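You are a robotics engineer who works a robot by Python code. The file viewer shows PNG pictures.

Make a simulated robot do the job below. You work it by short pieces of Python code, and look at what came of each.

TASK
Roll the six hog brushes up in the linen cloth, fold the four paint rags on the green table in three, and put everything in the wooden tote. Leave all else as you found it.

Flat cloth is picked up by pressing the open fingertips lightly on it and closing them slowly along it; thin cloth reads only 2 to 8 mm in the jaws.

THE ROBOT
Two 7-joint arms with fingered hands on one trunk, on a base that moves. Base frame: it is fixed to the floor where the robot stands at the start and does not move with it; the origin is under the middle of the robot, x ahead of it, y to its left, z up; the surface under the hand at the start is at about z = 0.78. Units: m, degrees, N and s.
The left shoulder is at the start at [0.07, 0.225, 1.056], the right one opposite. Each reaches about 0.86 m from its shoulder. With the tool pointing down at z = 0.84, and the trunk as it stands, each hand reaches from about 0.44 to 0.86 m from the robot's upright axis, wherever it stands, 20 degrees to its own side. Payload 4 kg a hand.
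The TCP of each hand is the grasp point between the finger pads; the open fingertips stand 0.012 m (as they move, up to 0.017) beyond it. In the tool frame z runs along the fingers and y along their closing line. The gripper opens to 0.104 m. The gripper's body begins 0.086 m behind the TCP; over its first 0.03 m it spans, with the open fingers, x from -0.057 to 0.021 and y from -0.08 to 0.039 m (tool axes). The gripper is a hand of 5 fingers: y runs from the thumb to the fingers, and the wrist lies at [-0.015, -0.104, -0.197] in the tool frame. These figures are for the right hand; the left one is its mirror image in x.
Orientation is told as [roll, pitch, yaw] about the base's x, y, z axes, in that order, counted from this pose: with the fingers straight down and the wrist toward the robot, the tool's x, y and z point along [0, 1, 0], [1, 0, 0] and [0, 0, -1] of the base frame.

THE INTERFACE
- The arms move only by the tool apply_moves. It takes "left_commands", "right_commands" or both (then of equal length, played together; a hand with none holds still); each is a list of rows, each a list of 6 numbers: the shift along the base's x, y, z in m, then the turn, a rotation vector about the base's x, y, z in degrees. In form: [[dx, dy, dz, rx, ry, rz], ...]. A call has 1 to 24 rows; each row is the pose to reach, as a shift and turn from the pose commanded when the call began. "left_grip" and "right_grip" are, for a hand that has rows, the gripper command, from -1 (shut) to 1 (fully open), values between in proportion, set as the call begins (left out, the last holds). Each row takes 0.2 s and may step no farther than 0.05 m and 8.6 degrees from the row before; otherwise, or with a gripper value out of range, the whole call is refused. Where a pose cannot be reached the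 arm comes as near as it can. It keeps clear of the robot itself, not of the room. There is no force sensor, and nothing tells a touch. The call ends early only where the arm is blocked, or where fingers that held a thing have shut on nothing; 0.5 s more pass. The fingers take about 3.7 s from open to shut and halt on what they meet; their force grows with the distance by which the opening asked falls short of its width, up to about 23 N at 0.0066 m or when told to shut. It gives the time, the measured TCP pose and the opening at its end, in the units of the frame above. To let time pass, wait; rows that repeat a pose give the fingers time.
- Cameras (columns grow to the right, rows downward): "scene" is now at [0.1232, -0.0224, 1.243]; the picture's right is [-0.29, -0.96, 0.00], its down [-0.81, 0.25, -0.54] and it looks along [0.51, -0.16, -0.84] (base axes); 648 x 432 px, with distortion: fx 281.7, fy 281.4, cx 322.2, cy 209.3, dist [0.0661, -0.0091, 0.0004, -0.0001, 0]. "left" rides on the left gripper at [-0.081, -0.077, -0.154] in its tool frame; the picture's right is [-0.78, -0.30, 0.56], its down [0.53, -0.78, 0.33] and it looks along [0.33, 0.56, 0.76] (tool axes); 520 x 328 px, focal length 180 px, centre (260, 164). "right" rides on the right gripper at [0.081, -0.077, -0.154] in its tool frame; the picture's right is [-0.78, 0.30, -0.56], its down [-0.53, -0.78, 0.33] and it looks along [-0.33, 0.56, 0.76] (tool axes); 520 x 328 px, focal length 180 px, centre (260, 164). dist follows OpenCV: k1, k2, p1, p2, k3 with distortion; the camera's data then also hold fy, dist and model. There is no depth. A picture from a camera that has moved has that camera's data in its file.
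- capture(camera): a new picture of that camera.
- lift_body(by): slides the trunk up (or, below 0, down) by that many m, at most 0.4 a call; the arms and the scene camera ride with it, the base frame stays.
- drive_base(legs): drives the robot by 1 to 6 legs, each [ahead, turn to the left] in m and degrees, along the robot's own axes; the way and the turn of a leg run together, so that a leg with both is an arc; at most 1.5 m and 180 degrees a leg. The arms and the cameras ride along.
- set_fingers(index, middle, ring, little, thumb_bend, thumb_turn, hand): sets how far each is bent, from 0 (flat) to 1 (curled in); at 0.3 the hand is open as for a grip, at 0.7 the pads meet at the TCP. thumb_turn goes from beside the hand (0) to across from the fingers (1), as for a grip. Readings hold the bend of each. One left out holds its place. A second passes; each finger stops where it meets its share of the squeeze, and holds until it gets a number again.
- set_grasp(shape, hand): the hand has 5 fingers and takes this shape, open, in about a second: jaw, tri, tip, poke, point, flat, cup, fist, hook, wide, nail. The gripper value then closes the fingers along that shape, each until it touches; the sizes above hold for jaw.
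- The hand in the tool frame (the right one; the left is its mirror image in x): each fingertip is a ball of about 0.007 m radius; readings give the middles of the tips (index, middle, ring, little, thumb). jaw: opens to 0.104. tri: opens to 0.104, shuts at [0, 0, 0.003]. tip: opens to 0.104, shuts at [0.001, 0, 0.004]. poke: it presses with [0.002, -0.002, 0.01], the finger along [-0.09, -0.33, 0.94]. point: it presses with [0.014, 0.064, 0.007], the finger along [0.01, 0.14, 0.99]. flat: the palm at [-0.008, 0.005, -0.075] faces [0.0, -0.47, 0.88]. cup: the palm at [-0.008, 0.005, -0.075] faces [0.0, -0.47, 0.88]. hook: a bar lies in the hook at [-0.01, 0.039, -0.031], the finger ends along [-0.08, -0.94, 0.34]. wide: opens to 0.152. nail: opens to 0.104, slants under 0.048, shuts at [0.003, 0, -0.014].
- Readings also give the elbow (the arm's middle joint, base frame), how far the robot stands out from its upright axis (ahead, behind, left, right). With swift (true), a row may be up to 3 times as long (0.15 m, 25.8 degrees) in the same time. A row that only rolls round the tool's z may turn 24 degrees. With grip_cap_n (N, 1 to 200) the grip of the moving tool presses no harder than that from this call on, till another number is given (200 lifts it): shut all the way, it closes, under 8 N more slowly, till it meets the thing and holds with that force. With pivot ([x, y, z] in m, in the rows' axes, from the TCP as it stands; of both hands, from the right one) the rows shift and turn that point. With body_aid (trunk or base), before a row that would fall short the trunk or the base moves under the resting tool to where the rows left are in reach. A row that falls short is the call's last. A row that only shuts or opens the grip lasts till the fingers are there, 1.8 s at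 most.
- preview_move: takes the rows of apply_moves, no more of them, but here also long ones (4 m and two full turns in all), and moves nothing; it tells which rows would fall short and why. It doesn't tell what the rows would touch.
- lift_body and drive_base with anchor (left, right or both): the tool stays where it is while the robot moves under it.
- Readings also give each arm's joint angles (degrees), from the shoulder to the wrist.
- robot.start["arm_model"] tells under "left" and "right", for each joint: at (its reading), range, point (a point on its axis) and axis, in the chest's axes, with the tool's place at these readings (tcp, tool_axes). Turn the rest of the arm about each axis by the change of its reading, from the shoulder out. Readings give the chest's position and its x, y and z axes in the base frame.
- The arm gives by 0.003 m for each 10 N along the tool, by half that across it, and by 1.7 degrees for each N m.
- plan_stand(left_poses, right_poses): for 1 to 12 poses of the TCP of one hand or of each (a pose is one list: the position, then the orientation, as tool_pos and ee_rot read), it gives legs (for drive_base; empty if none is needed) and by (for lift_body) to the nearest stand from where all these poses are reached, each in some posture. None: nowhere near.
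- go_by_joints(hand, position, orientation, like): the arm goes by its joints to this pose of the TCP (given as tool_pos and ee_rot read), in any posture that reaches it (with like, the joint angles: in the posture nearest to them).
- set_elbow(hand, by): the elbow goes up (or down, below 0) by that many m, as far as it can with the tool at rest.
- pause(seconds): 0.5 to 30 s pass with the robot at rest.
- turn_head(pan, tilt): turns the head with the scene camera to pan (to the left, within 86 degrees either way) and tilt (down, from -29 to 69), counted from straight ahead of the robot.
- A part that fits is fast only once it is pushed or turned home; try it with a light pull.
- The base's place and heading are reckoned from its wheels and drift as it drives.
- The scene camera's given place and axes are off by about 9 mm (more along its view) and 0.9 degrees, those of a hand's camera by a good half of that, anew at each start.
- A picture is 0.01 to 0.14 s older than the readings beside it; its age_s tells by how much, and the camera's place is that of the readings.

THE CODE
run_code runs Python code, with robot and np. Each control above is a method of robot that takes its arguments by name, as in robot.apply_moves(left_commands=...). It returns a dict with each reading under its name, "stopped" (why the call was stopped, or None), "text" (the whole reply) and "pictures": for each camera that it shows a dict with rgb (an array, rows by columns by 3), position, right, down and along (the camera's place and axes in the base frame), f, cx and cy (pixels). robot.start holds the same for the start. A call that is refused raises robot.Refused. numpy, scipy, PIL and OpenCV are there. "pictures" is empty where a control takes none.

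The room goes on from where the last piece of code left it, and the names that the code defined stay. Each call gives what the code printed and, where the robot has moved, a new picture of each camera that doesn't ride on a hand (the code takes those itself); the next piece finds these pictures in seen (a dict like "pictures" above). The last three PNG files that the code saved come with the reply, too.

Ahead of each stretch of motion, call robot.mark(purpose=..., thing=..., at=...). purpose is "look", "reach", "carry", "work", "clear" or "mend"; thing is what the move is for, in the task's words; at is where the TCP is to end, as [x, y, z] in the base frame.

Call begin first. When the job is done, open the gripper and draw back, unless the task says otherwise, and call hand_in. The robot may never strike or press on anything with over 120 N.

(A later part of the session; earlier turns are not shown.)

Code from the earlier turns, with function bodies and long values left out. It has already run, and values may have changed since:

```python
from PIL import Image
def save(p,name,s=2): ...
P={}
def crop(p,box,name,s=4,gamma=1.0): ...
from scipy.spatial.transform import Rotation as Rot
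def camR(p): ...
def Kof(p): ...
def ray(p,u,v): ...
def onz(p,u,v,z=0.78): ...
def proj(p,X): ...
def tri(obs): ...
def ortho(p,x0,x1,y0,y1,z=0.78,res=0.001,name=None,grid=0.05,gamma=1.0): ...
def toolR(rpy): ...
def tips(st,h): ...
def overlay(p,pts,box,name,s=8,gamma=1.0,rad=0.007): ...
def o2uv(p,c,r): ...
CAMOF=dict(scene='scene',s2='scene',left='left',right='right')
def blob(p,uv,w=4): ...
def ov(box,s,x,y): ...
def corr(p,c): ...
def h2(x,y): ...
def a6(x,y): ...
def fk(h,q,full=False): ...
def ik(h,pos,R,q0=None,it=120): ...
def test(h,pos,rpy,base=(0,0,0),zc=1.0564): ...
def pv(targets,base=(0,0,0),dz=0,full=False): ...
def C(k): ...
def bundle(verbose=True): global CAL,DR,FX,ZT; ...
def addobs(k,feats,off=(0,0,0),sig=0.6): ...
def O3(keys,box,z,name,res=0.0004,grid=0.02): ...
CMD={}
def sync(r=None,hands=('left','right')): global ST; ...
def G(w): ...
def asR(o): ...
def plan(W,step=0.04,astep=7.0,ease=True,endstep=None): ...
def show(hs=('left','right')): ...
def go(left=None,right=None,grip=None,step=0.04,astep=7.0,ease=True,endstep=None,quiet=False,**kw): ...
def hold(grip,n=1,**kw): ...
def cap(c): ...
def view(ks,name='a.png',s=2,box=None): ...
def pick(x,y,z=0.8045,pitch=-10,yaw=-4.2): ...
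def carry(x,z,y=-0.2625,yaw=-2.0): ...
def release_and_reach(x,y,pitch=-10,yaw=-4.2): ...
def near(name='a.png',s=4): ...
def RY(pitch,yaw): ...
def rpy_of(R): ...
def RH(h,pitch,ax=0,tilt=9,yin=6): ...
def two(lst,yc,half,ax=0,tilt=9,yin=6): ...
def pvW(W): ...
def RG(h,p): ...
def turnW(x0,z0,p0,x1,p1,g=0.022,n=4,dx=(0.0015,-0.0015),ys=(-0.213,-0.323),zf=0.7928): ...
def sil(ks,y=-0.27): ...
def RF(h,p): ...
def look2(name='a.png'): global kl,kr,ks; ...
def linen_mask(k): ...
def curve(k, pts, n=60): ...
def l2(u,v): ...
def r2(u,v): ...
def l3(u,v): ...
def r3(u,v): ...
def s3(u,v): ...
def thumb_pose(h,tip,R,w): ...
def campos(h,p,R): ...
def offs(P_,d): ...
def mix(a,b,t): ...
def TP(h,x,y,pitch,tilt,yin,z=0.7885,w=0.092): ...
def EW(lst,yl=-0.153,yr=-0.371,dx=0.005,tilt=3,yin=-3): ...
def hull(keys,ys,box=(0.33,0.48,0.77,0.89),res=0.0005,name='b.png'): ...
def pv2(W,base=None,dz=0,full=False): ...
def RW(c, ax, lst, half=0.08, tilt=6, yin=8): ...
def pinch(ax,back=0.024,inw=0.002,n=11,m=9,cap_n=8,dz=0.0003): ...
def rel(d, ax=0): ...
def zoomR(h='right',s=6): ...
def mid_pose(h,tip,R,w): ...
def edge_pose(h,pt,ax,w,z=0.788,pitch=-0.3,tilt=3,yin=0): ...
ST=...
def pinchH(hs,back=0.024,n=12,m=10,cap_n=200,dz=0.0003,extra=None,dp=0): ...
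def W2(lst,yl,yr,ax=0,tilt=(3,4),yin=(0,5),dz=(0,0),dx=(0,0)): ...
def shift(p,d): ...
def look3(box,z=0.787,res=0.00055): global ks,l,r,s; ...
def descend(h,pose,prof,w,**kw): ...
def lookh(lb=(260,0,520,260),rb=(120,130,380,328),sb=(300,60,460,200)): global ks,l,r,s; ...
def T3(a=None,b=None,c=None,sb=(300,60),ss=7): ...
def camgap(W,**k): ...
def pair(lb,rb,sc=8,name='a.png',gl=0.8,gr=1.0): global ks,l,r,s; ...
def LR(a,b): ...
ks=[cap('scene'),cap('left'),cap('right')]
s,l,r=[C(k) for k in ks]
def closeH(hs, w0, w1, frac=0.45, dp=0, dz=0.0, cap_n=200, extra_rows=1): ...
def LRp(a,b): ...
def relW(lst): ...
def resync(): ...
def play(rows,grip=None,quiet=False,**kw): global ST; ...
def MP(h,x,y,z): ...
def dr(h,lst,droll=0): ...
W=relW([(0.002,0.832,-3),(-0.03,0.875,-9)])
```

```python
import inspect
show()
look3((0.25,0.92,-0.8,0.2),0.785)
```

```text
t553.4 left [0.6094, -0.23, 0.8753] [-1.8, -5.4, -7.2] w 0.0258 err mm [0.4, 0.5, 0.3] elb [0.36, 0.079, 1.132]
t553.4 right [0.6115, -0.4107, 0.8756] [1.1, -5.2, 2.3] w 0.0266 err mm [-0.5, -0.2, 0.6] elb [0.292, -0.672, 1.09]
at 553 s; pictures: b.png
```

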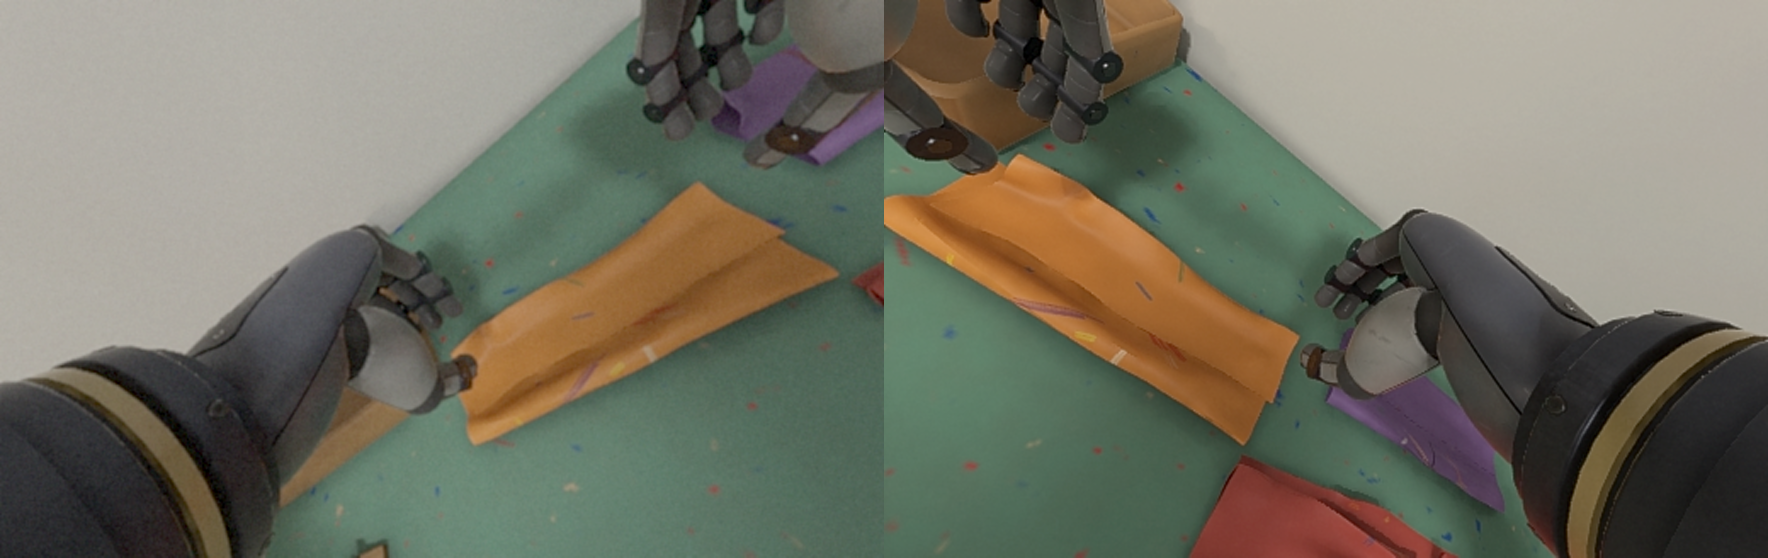

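```python
view([ks[0]],'a.png',2.4)
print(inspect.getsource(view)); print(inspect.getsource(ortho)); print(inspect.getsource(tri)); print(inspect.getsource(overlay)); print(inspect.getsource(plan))
for k in P:
    if CAMOF[k]=='scene':
        c=P[k]; print(k,np.round(c['position'],3),np.round(c['along'],2),end=' | ')
```

```text
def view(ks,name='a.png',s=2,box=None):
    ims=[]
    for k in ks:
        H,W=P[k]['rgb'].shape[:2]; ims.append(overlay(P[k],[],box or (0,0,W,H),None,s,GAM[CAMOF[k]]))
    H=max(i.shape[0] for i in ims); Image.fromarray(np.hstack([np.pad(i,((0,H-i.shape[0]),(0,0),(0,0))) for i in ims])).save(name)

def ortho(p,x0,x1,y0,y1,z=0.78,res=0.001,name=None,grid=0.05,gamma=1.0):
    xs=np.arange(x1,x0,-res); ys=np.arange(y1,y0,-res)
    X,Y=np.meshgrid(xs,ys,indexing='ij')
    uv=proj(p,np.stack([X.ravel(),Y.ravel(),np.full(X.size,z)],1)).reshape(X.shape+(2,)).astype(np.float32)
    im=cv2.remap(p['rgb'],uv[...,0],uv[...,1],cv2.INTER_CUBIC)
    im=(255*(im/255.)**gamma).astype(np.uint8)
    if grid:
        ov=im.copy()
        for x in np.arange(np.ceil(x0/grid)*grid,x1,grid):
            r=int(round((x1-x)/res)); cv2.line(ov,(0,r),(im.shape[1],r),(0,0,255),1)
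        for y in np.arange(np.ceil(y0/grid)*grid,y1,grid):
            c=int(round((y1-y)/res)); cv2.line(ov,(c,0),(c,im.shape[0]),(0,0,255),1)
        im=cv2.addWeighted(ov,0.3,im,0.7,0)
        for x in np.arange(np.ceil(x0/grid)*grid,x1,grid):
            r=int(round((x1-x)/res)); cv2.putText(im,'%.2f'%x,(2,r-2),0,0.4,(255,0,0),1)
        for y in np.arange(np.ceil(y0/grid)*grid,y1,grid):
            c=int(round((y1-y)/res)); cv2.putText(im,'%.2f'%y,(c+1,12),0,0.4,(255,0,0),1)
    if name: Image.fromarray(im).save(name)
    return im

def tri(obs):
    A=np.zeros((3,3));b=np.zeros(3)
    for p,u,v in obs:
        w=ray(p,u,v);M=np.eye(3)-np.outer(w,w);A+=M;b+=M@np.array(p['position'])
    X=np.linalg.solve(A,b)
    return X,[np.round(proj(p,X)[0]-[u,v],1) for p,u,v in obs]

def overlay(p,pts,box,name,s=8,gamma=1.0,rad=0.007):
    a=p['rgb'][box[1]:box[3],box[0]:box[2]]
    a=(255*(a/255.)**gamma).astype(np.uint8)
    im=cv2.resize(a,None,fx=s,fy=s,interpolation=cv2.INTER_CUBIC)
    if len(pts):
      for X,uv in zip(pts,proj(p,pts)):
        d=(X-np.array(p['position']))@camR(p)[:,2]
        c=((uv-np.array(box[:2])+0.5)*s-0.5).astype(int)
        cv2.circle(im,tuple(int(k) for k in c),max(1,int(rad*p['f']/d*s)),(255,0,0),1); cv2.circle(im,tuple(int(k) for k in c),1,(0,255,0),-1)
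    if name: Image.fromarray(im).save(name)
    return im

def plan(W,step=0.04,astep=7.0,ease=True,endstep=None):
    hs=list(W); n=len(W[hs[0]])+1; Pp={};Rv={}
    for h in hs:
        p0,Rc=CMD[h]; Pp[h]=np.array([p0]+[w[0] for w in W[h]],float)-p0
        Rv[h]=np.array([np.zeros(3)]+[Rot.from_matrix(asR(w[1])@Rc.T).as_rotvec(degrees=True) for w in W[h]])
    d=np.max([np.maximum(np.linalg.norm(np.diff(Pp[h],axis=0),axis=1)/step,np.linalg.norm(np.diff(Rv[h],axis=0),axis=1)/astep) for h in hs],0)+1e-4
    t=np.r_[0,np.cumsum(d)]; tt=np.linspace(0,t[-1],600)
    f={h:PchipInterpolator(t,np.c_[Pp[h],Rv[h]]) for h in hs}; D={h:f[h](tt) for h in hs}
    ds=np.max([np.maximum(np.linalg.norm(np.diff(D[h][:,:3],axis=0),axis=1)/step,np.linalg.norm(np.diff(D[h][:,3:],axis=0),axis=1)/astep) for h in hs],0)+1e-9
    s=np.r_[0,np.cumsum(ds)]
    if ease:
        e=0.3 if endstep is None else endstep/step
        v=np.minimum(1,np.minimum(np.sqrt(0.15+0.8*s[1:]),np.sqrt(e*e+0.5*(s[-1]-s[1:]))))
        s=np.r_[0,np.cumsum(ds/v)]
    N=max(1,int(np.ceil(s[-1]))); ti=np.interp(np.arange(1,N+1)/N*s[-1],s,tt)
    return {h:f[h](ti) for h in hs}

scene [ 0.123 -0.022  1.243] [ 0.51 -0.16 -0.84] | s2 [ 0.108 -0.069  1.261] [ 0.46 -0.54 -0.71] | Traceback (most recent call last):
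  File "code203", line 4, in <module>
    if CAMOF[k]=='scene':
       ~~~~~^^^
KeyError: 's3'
at 553 s; pictures: a.png
```

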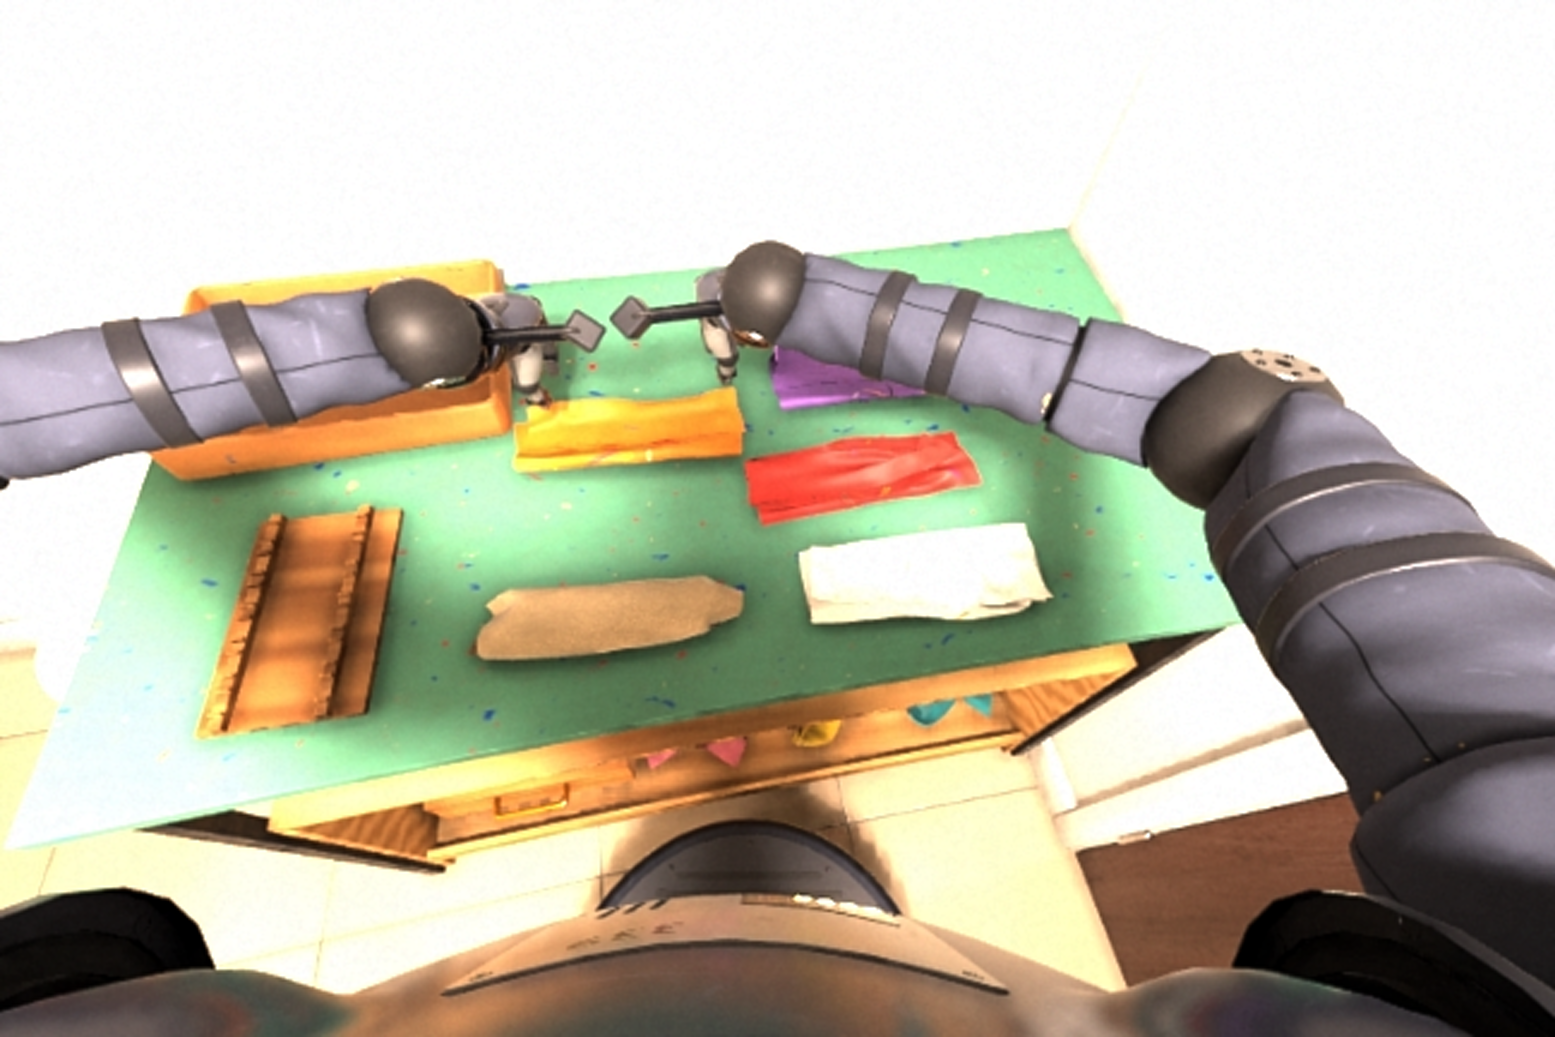

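```python
L=[k for k in P if CAMOF.get(k)=='scene']
last=None
for k in L:
    c=P[k]; d=np.r_[np.round(c['position'],2),np.round(c['along'],1)]
    if last is None or np.abs(d-last).max()>0.03: print(k,d)
    last=d
print(len(P))
Image.fromarray(overlay(C('scene'),[],(100,0,420,220),None,5,1.6)).save('a.png')
```

```text
scene [ 0.12 -0.02  1.24  0.5  -0.2  -0.8 ]
s2 [ 0.11 -0.07  1.26  0.5  -0.5  -0.7 ]
scene4 [ 0.02 -0.29  1.39  0.5  -0.   -0.8 ]
scene193 [ 0.01 -0.34  1.39  0.5  -0.2  -0.8 ]
scene373 [ 0.11 -0.34  1.4   0.5  -0.1  -0.8 ]
449
at 553 s; pictures: a.png
```

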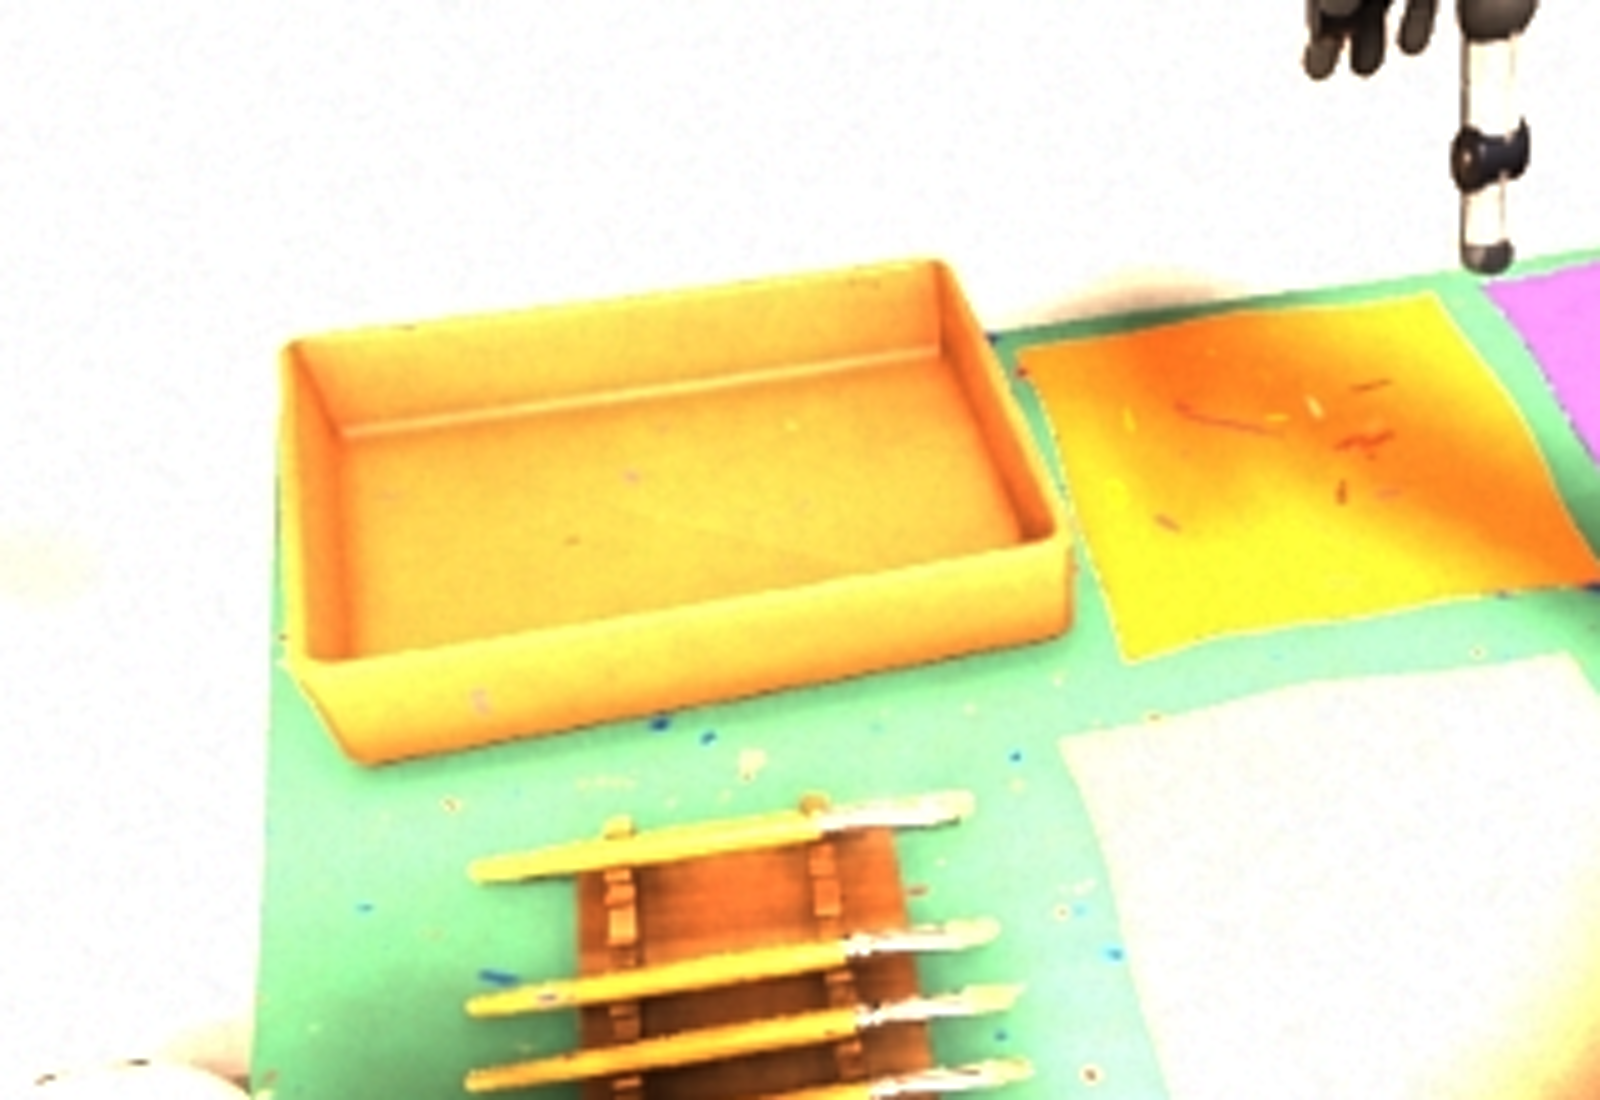

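```python
ims=[]
for k in ('scene','scene4','scene193',ks[0]):
    ims.append(np.vstack([ortho(C(k),0.58,0.92,-0.22,0.20,z=z,res=0.0009,grid=0.04,gamma=2.2) for z in (0.84,0.786)]))
Image.fromarray(np.hstack(ims)).save('a.png')
Image.fromarray(overlay(C('scene4'),[],(100,40,320,220),None,7,2.2)).save('b.png')
```

```text
at 553 s; pictures: a.png, b.png
```

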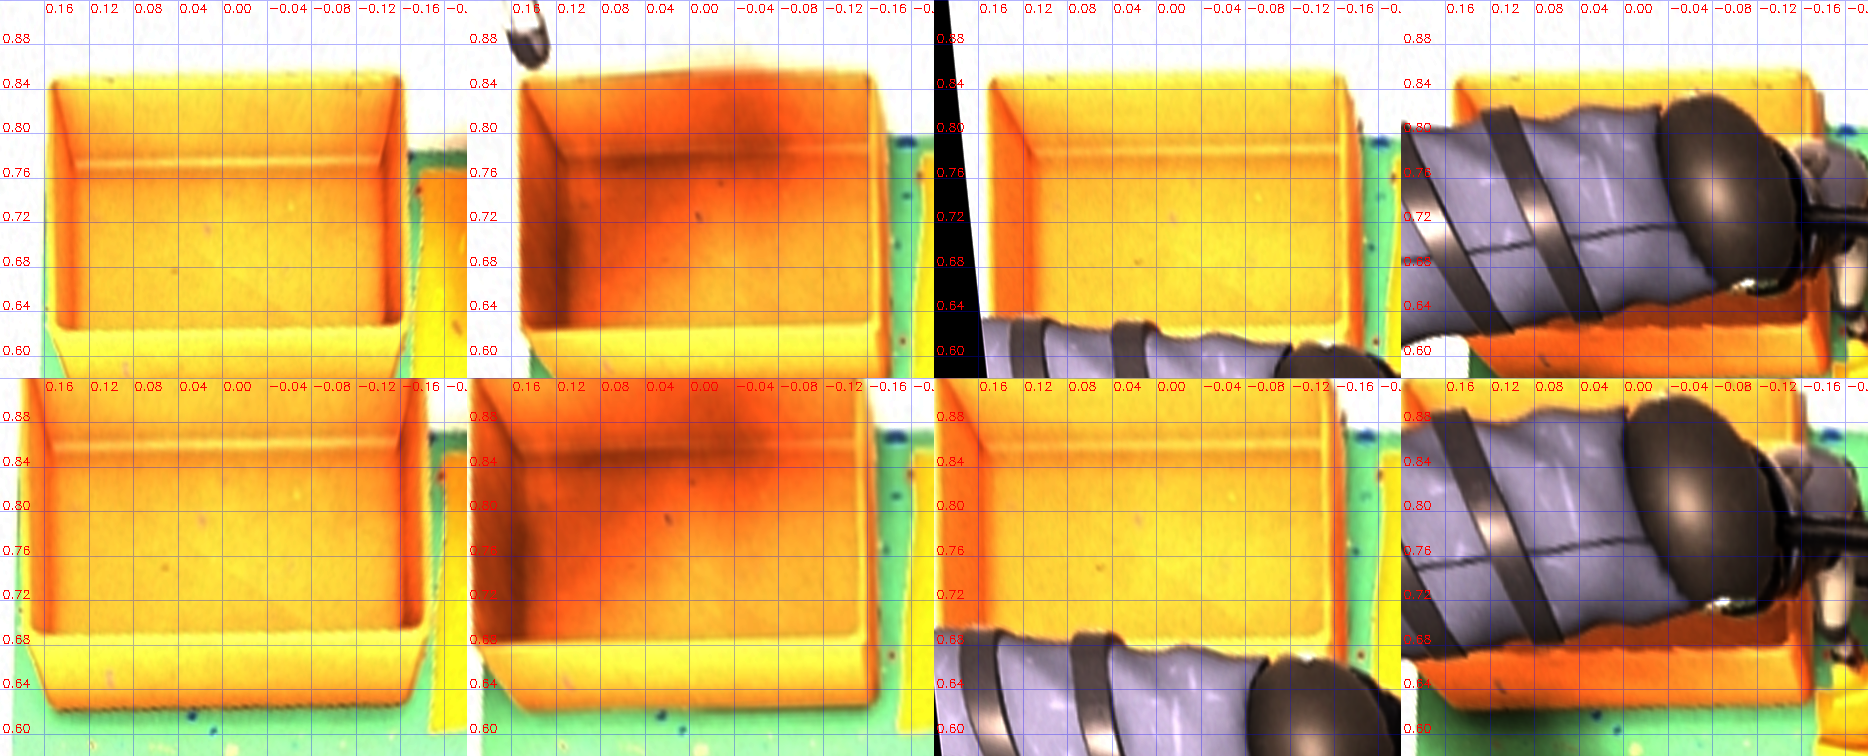

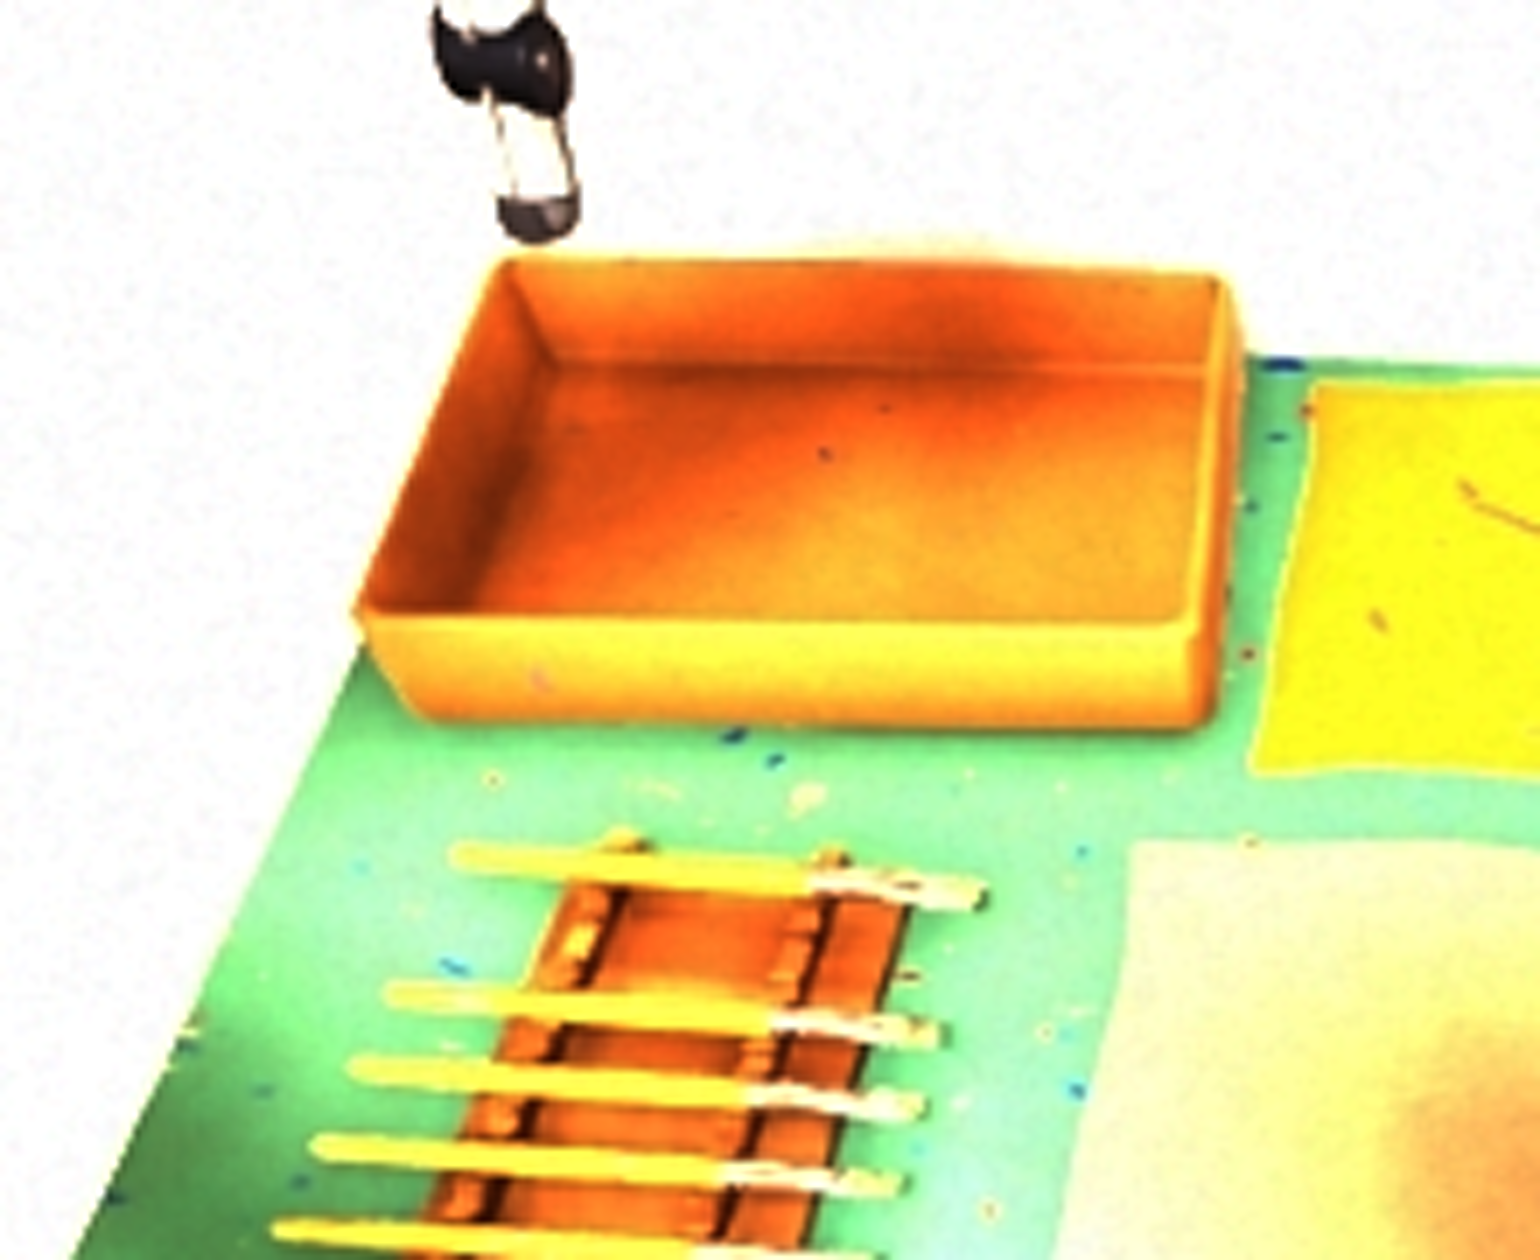

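```python
ims=[ortho(C(k),0.52,0.69,-0.45,-0.15,z=0.79,res=0.00033,grid=0.02,gamma=g) for k,g in zip(ks,(2.2,0.7,0.9))]
Image.fromarray(np.vstack([np.hstack(ims[1:]),np.hstack([ims[0],ims[0]*0])])).save('a.png')
Image.fromarray(np.hstack([overlay(l,[],(250,90,510,280),None,3.6,0.7),overlay(r,[],(0,80,260,270),None,3.6,0.9)])).save('b.png')
```

```text
at 553 s; pictures: a.png, b.png
```

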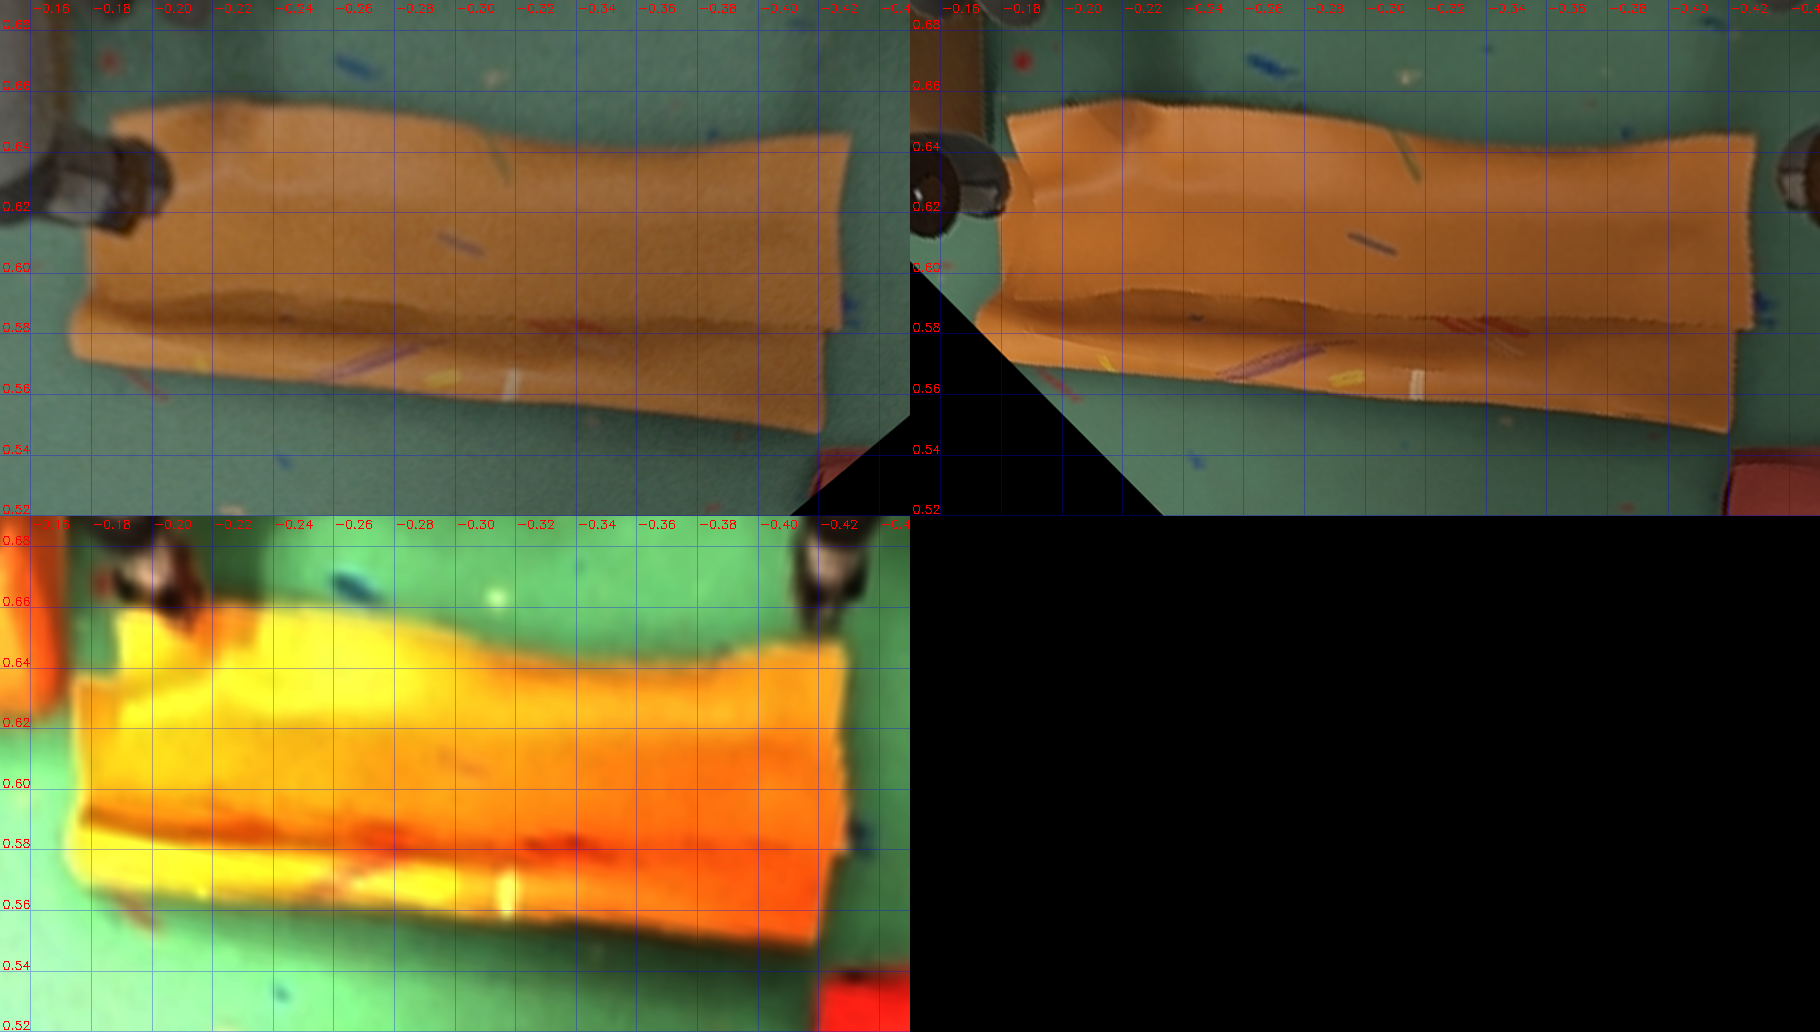

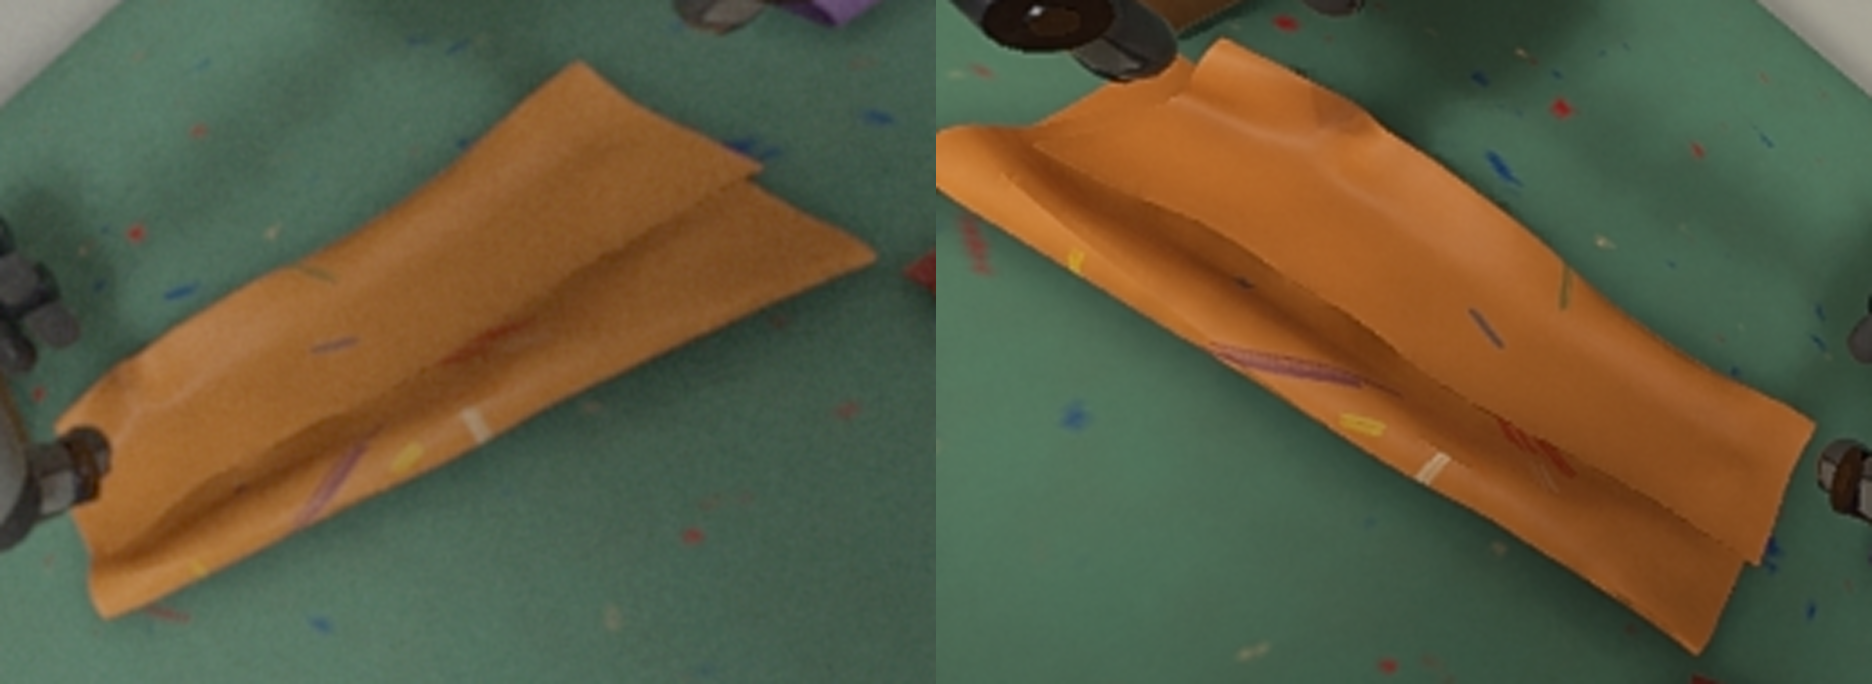

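```python
for h in ('left','right'):
    T=tips(ST,h); Rr=toolR(ST[h+'_ee_rot']); print(h,np.round((np.array(T)-ST[h+'_tool_pos'])@Rr,4).tolist())
print(ST['text'])
HALF=0.085
def TW(lst,yc=-0.005,ax=0.8,half=HALF): return RW((0,yc-0.8*np.sin(np.radians(ax))),ax,lst,half,2,8)
Wt=TW([(0.80,1.02,-30),(0.835,0.96,-30),(0.745,0.872,-20),(0.822,0.803,-22)])
Wp=RW((0.5985,-0.60),-3,[(0.01,0.90,-10),(0.008,0.793,-5),(0.0,1.02,-20)],HALF,2,8)
Wr=RW((0.457,-0.545),0,[(0.01,0.90,-10),(0.008,0.793,-5),(0.0,1.02,-20)],HALF,2,8)
Ww=RW((0.327,-0.573),-5.5,[(0.01,0.90,-10),(0.008,0.793,-5),(0.0,1.02,-20)],HALF,2,8)
for by in (-0.22,-0.17):
  for dz in (0,-0.08):
    for hd in (5,12,18):
        print('tote',by,dz,hd,pv2(Wt,(0,by,hd),dz)[:150])
```

```text
left [[-0.0062, 0.0188, 0.0042], [0.0113, 0.0189, 0.0043], [0.027, 0.0196, -0.0008], [0.0427, 0.0225, -0.0114], [-0.0002, -0.0203, 0.0037]]
right [[0.0064, 0.0191, 0.0042], [-0.011, 0.0203, 0.0041], [-0.0282, 0.019, 0.0], [-0.0422, 0.0212, -0.0109], [-0.0005, -0.0209, 0.0032]]
time: 553.4
left_tool_pos: [0.6094, -0.23, 0.8753]
left_ee_rot: [-1.8, -5.4, -7.2]
left_grip_width: 0.0258
left_shape: jaw
left_bend: [0.61, 0.61, 0.61, 0.61, 0.6, 1.0]
left_fingertips: [[-0.0062, 0.0188, 0.0042], [0.0113, 0.0189, 0.0043], [0.027, 0.0196, -0.0008], [0.0427, 0.0225, -0.0114], [-0.0002, -0.0203, 0.0037]]
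left_joint angles: [69.2, 50.3, -90.1, 104.5, 31.3, -60.2, 77.0]
left_elbow: [0.36, 0.079, 1.132]
right_tool_pos: [0.6115, -0.4107, 0.8756]
right_ee_rot: [1.1, -5.2, 2.3]
right_grip_width: 0.0266
right_shape: jaw
right_bend: [0.61, 0.6, 0.61, 0.61, 0.59, 1.0]
right_fingertips: [[0.0064, 0.0191, 0.0042], [-0.011, 0.0203, 0.0041], [-0.0282, 0.019, 0.0], [-0.0422, 0.0212, -0.0109], [-0.0005, -0.0209, 0.0032]]
right_joint angles: [67.6, 13.6, -84.4, 79.6, 32.6, -61.3, 62.2]
right_elbow: [0.292, -0.672, 1.09]
left joints allow a turn about the tool's z of: [40.0, -130.0]
right joints allow a turn about the tool's z of: [80.0, -100.0]
trunk travel left (down, up): [-0.708, 0.232]
robot x, y, heading: [-0.0079, -0.3201, -12.0]
stands out: [0.69, 0.27, 0.53, 0.35]
chest position: [-0.0122, -0.3178, 1.2124]
chest axes: [[0.9781, -0.2081, -0.0001], [0.2081, 0.9781, -0.0001], [0.0001, 0.0001, 1.0]]
head pan, tilt: [0.1, 58.1]
tote -0.22 0 5 left hand would fall short: row 4 (row 4: the arm is stretched; short by 0.033 m and 1.0 degrees; the last pose is in reach with the trunk moved by -0
tote -0.22 0 12 left hand would fall short: row 2, 4 (row 2: the arm is stretched; short by 0.017 m and 0.0 degrees; no clear posture reaches the last pose from here;
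tote -0.22 0 18 left hand would fall short: row 2, 3, 4 (row 2: the arm is stretched; short by 0.055 m and 0.0 degrees; no clear posture reaches the last pose from he
tote -0.22 -0.08 5 right hand would fall short: row 2, 4 (row 2: the arm is stretched; short by 0.012 m and 0.0 degrees; no clear posture reaches the last pose from here
tote -0.22 -0.08 12 left hand would fall short: row 4 (row 4: the arm is stretched; short by 0.033 m and 1.0 degrees; no clear posture reaches the last pose from here; it
tote -0.22 -0.08 18 left hand would fall short: row 2, 3, 4 (row 2: the arm is stretched; short by 0.043 m and 0.0 degrees; no clear posture reaches the last pose from he
tote -0.17 0 5 left hand would fall short: row 4 (row 4: the arm is stretched; short by 0.032 m and 1.0 degrees; the last pose is in reach with the trunk moved by -0
tote -0.17 0 12 left hand would fall short: row 2, 4 (row 2: the arm is stretched; short by 0.009 m and 0.0 degrees; the last pose is in reach with the trunk moved by
tote -0.17 0 18 left hand would fall short: row 2, 3, 4 (row 2: the arm is stretched; short by 0.045 m and 0.0 degrees; no clear posture reaches the last pose from he
tote -0.17 -0.08 5 right hand would fall short: row 4 (row 4: the arm is stretched; short by 0.017 m and 0.0 degrees; the last pose is in reach with the trunk moved by -
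tote -0.17 -0.08 12 left hand would fall short: row 4 (row 4: the arm is stretched; short by 0.029 m and 1.0 degrees; the last pose is in reach with the trunk moved by -0
tote -0.17 -0.08 18 left hand would fall short: row 2, 4 (row 2: the arm is stretched; short by 0.032 m and 0.0 degrees; no clear posture reaches the last pose from here;
at 553 s; pictures: scene
```

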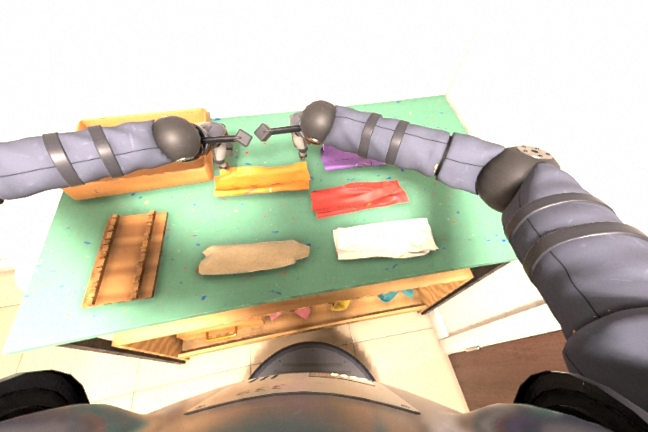

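```python
def wdist(W,base,dz):
    a=np.radians(base[2]); u=np.array([np.cos(a),np.sin(a),0]); v=np.array([-np.sin(a),np.cos(a),0]); o=[]
    for h,s in (('left',1),('right',-1)):
        sh=np.array([base[0],base[1],1.212+dz])+0.066*u+s*0.225*v
        o.append([np.linalg.norm(np.array(p)+R@np.array([s*0.015,-0.104,-0.197])-sh) for p,R in W[h]])
    return np.array(o)
print(wdist(Wt,(0,-0.17,12),0).round(3), wdist(Wt,(0,-0.17,5),-0.08).round(3))
for pit in (-22,-32):
  Wt=TW([(0.80,1.02,-35),(0.835,0.96,-35),(0.745,0.872,-25),(0.822,0.803,pit)])
  for dz in (-0.08,-0.15,-0.2):
    for by in (-0.25,-0.2,-0.15,-0.1):
        o=[]
        for W in (Wt,Wp):
            hs_=np.arange(-60,40); d=[wdist(W,(0,by,hd),dz).max() for hd in hs_]; i=np.argmin(d); o+=[hs_[i],round(d[i],3)]
        print(pit,dz,by,o)
```

```text
[[0.602 0.646 0.597 0.69 ]
 [0.567 0.609 0.567 0.655]] [[0.569 0.607 0.549 0.637]
 [0.591 0.625 0.573 0.655]]
-22 -0.08 -0.25 [np.int64(10), np.float64(0.671), np.int64(-20), np.float64(0.57)]
-22 -0.08 -0.2 [np.int64(8), np.float64(0.655), np.int64(-22), np.float64(0.599)]
-22 -0.08 -0.15 [np.int64(6), np.float64(0.643), np.int64(-23), np.float64(0.631)]
-22 -0.08 -0.1 [np.int64(4), np.float64(0.634), np.int64(-25), np.float64(0.664)]
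-22 -0.15 -0.25 [np.int64(10), np.float64(0.655), np.int64(-20), np.float64(0.555)]
-22 -0.15 -0.2 [np.int64(8), np.float64(0.639), np.int64(-22), np.float64(0.585)]
-22 -0.15 -0.15 [np.int64(6), np.float64(0.626), np.int64(-23), np.float64(0.618)]
-22 -0.15 -0.1 [np.int64(4), np.float64(0.617), np.int64(-25), np.float64(0.652)]
-22 -0.2 -0.25 [np.int64(10), np.float64(0.648), np.int64(-20), np.float64(0.55)]
-22 -0.2 -0.2 [np.int64(8), np.float64(0.632), np.int64(-22), np.float64(0.58)]
-22 -0.2 -0.15 [np.int64(6), np.float64(0.619), np.int64(-23), np.float64(0.613)]
-22 -0.2 -0.1 [np.int64(4), np.float64(0.61), np.int64(-25), np.float64(0.647)]
-32 -0.08 -0.25 [np.int64(11), np.float64(0.659), np.int64(-20), np.float64(0.57)]
-32 -0.08 -0.2 [np.int64(9), np.float64(0.644), np.int64(-22), np.float64(0.599)]
-32 -0.08 -0.15 [np.int64(7), np.float64(0.632), np.int64(-23), np.float64(0.631)]
-32 -0.08 -0.1 [np.int64(4), np.float64(0.624), np.int64(-25), np.float64(0.664)]
-32 -0.15 -0.25 [np.int64(11), np.float64(0.64), np.int64(-20), np.float64(0.555)]
-32 -0.15 -0.2 [np.int64(9), np.float64(0.624), np.int64(-22), np.float64(0.585)]
-32 -0.15 -0.15 [np.int64(7), np.float64(0.611), np.int64(-23), np.float64(0.618)]
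-32 -0.15 -0.1 [np.int64(4), np.float64(0.603), np.int64(-25), np.float64(0.652)]
-32 -0.2 -0.25 [np.int64(11), np.float64(0.632), np.int64(-20), np.float64(0.55)]
-32 -0.2 -0.2 [np.int64(9), np.float64(0.616), np.int64(-22), np.float64(0.58)]
-32 -0.2 -0.15 [np.int64(7), np.float64(0.603), np.int64(-23), np.float64(0.613)]
-32 -0.2 -0.1 [np.int64(4), np.float64(0.594), np.int64(-25), np.float64(0.647)]
at 553 s; pictures: none, as the robot has not moved
```

```python
Wt=TW([(0.78,1.02,-30),(0.835,0.96,-32),(0.745,0.872,-25),(0.822,0.803,-26)])
for dz in (-0.15,):
  for hd in (5,7,9): print('tote',hd,wdist(Wt,(0,-0.17,hd),dz).max().round(3),pv2(Wt,(0,-0.17,hd),dz)[:250])
  for hd in (-18,-23,-28): print('purple',hd,pv2(Wp,(0,-0.17,hd),dz)[:250])
  for hd in (-18,-23,-28,-35): print('red',hd,pv2(Wr,(0,-0.17,hd),dz)[:250])
  for hd in (-23,-30,-40): print('white',hd,pv2(Ww,(0,-0.17,hd),dz)[:250])
  for bx in (-0.08,-0.14):
    for hd in (-23,-30): print('white',bx,hd,pv2(Ww,(bx,-0.18,hd),dz)[:250])
```

```text
tote 5 0.632 every row is in reach
tote 7 0.624 every row is in reach
tote 9 0.629 every row is in reach
purple -18 every row is in reach
purple -23 every row is in reach
purple -28 every row is in reach
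red -18 every row is in reach
red -23 every row is in reach
red -28 every row is in reach
red -35 every row is in reach
white -23 every row is in reach
white -30 every row is in reach
white -40 every row is in reach
white -0.08 -23 every row is in reach
white -0.08 -30 every row is in reach
white -0.14 -23 every row is in reach
white -0.14 -30 every row is in reach
at 553 s; pictures: scene
```

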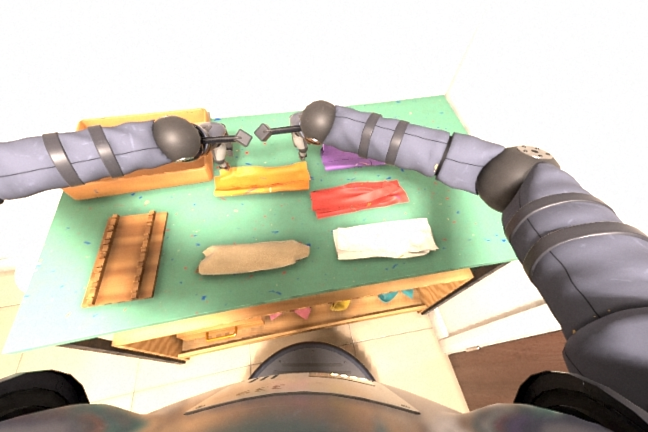

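```python
AX=-5
def PW(pl,pr,ax,pitch=-5,z=0.792,tilt=2,yin=8):
    return {'left':(np.r_[pl,z],RH('left',pitch,ax,tilt,yin)),'right':(np.r_[pr,z],RH('right',pitch,ax,tilt,yin))}
Q=PW((0.565,-0.213),(0.556,-0.383),AX)
W={h:[offs(Q[h],[0.004,0,0.045]),offs(Q[h],[0,0,0.012]),Q[h]] for h in Q}
print(camgap(W).min(1),pv2(W))
robot.mark(purpose='reach',thing='orange paint rag',at=list(Q['left'][0]))
go(**W,endstep=0.005)
look3((0.50,0.68,-0.45,-0.15),0.79,0.0005)
```

```text
[0.042 0.17 ] every row is in reach
t554.9 left [0.5644, -0.2133, 0.7938] [-1.3, -5.4, -12.7] w 0.0259 err mm [-0.6, -0.3, 1.8] elb [0.335, 0.094, 1.1009]
t554.9 right [0.5548, -0.3825, 0.7938] [1.3, -5.2, 2.9] w 0.0267 err mm [-1.2, 0.5, 1.8] elb [0.2711, -0.664, 1.045]
at 555 s; pictures: scene, a.png, b.png
```

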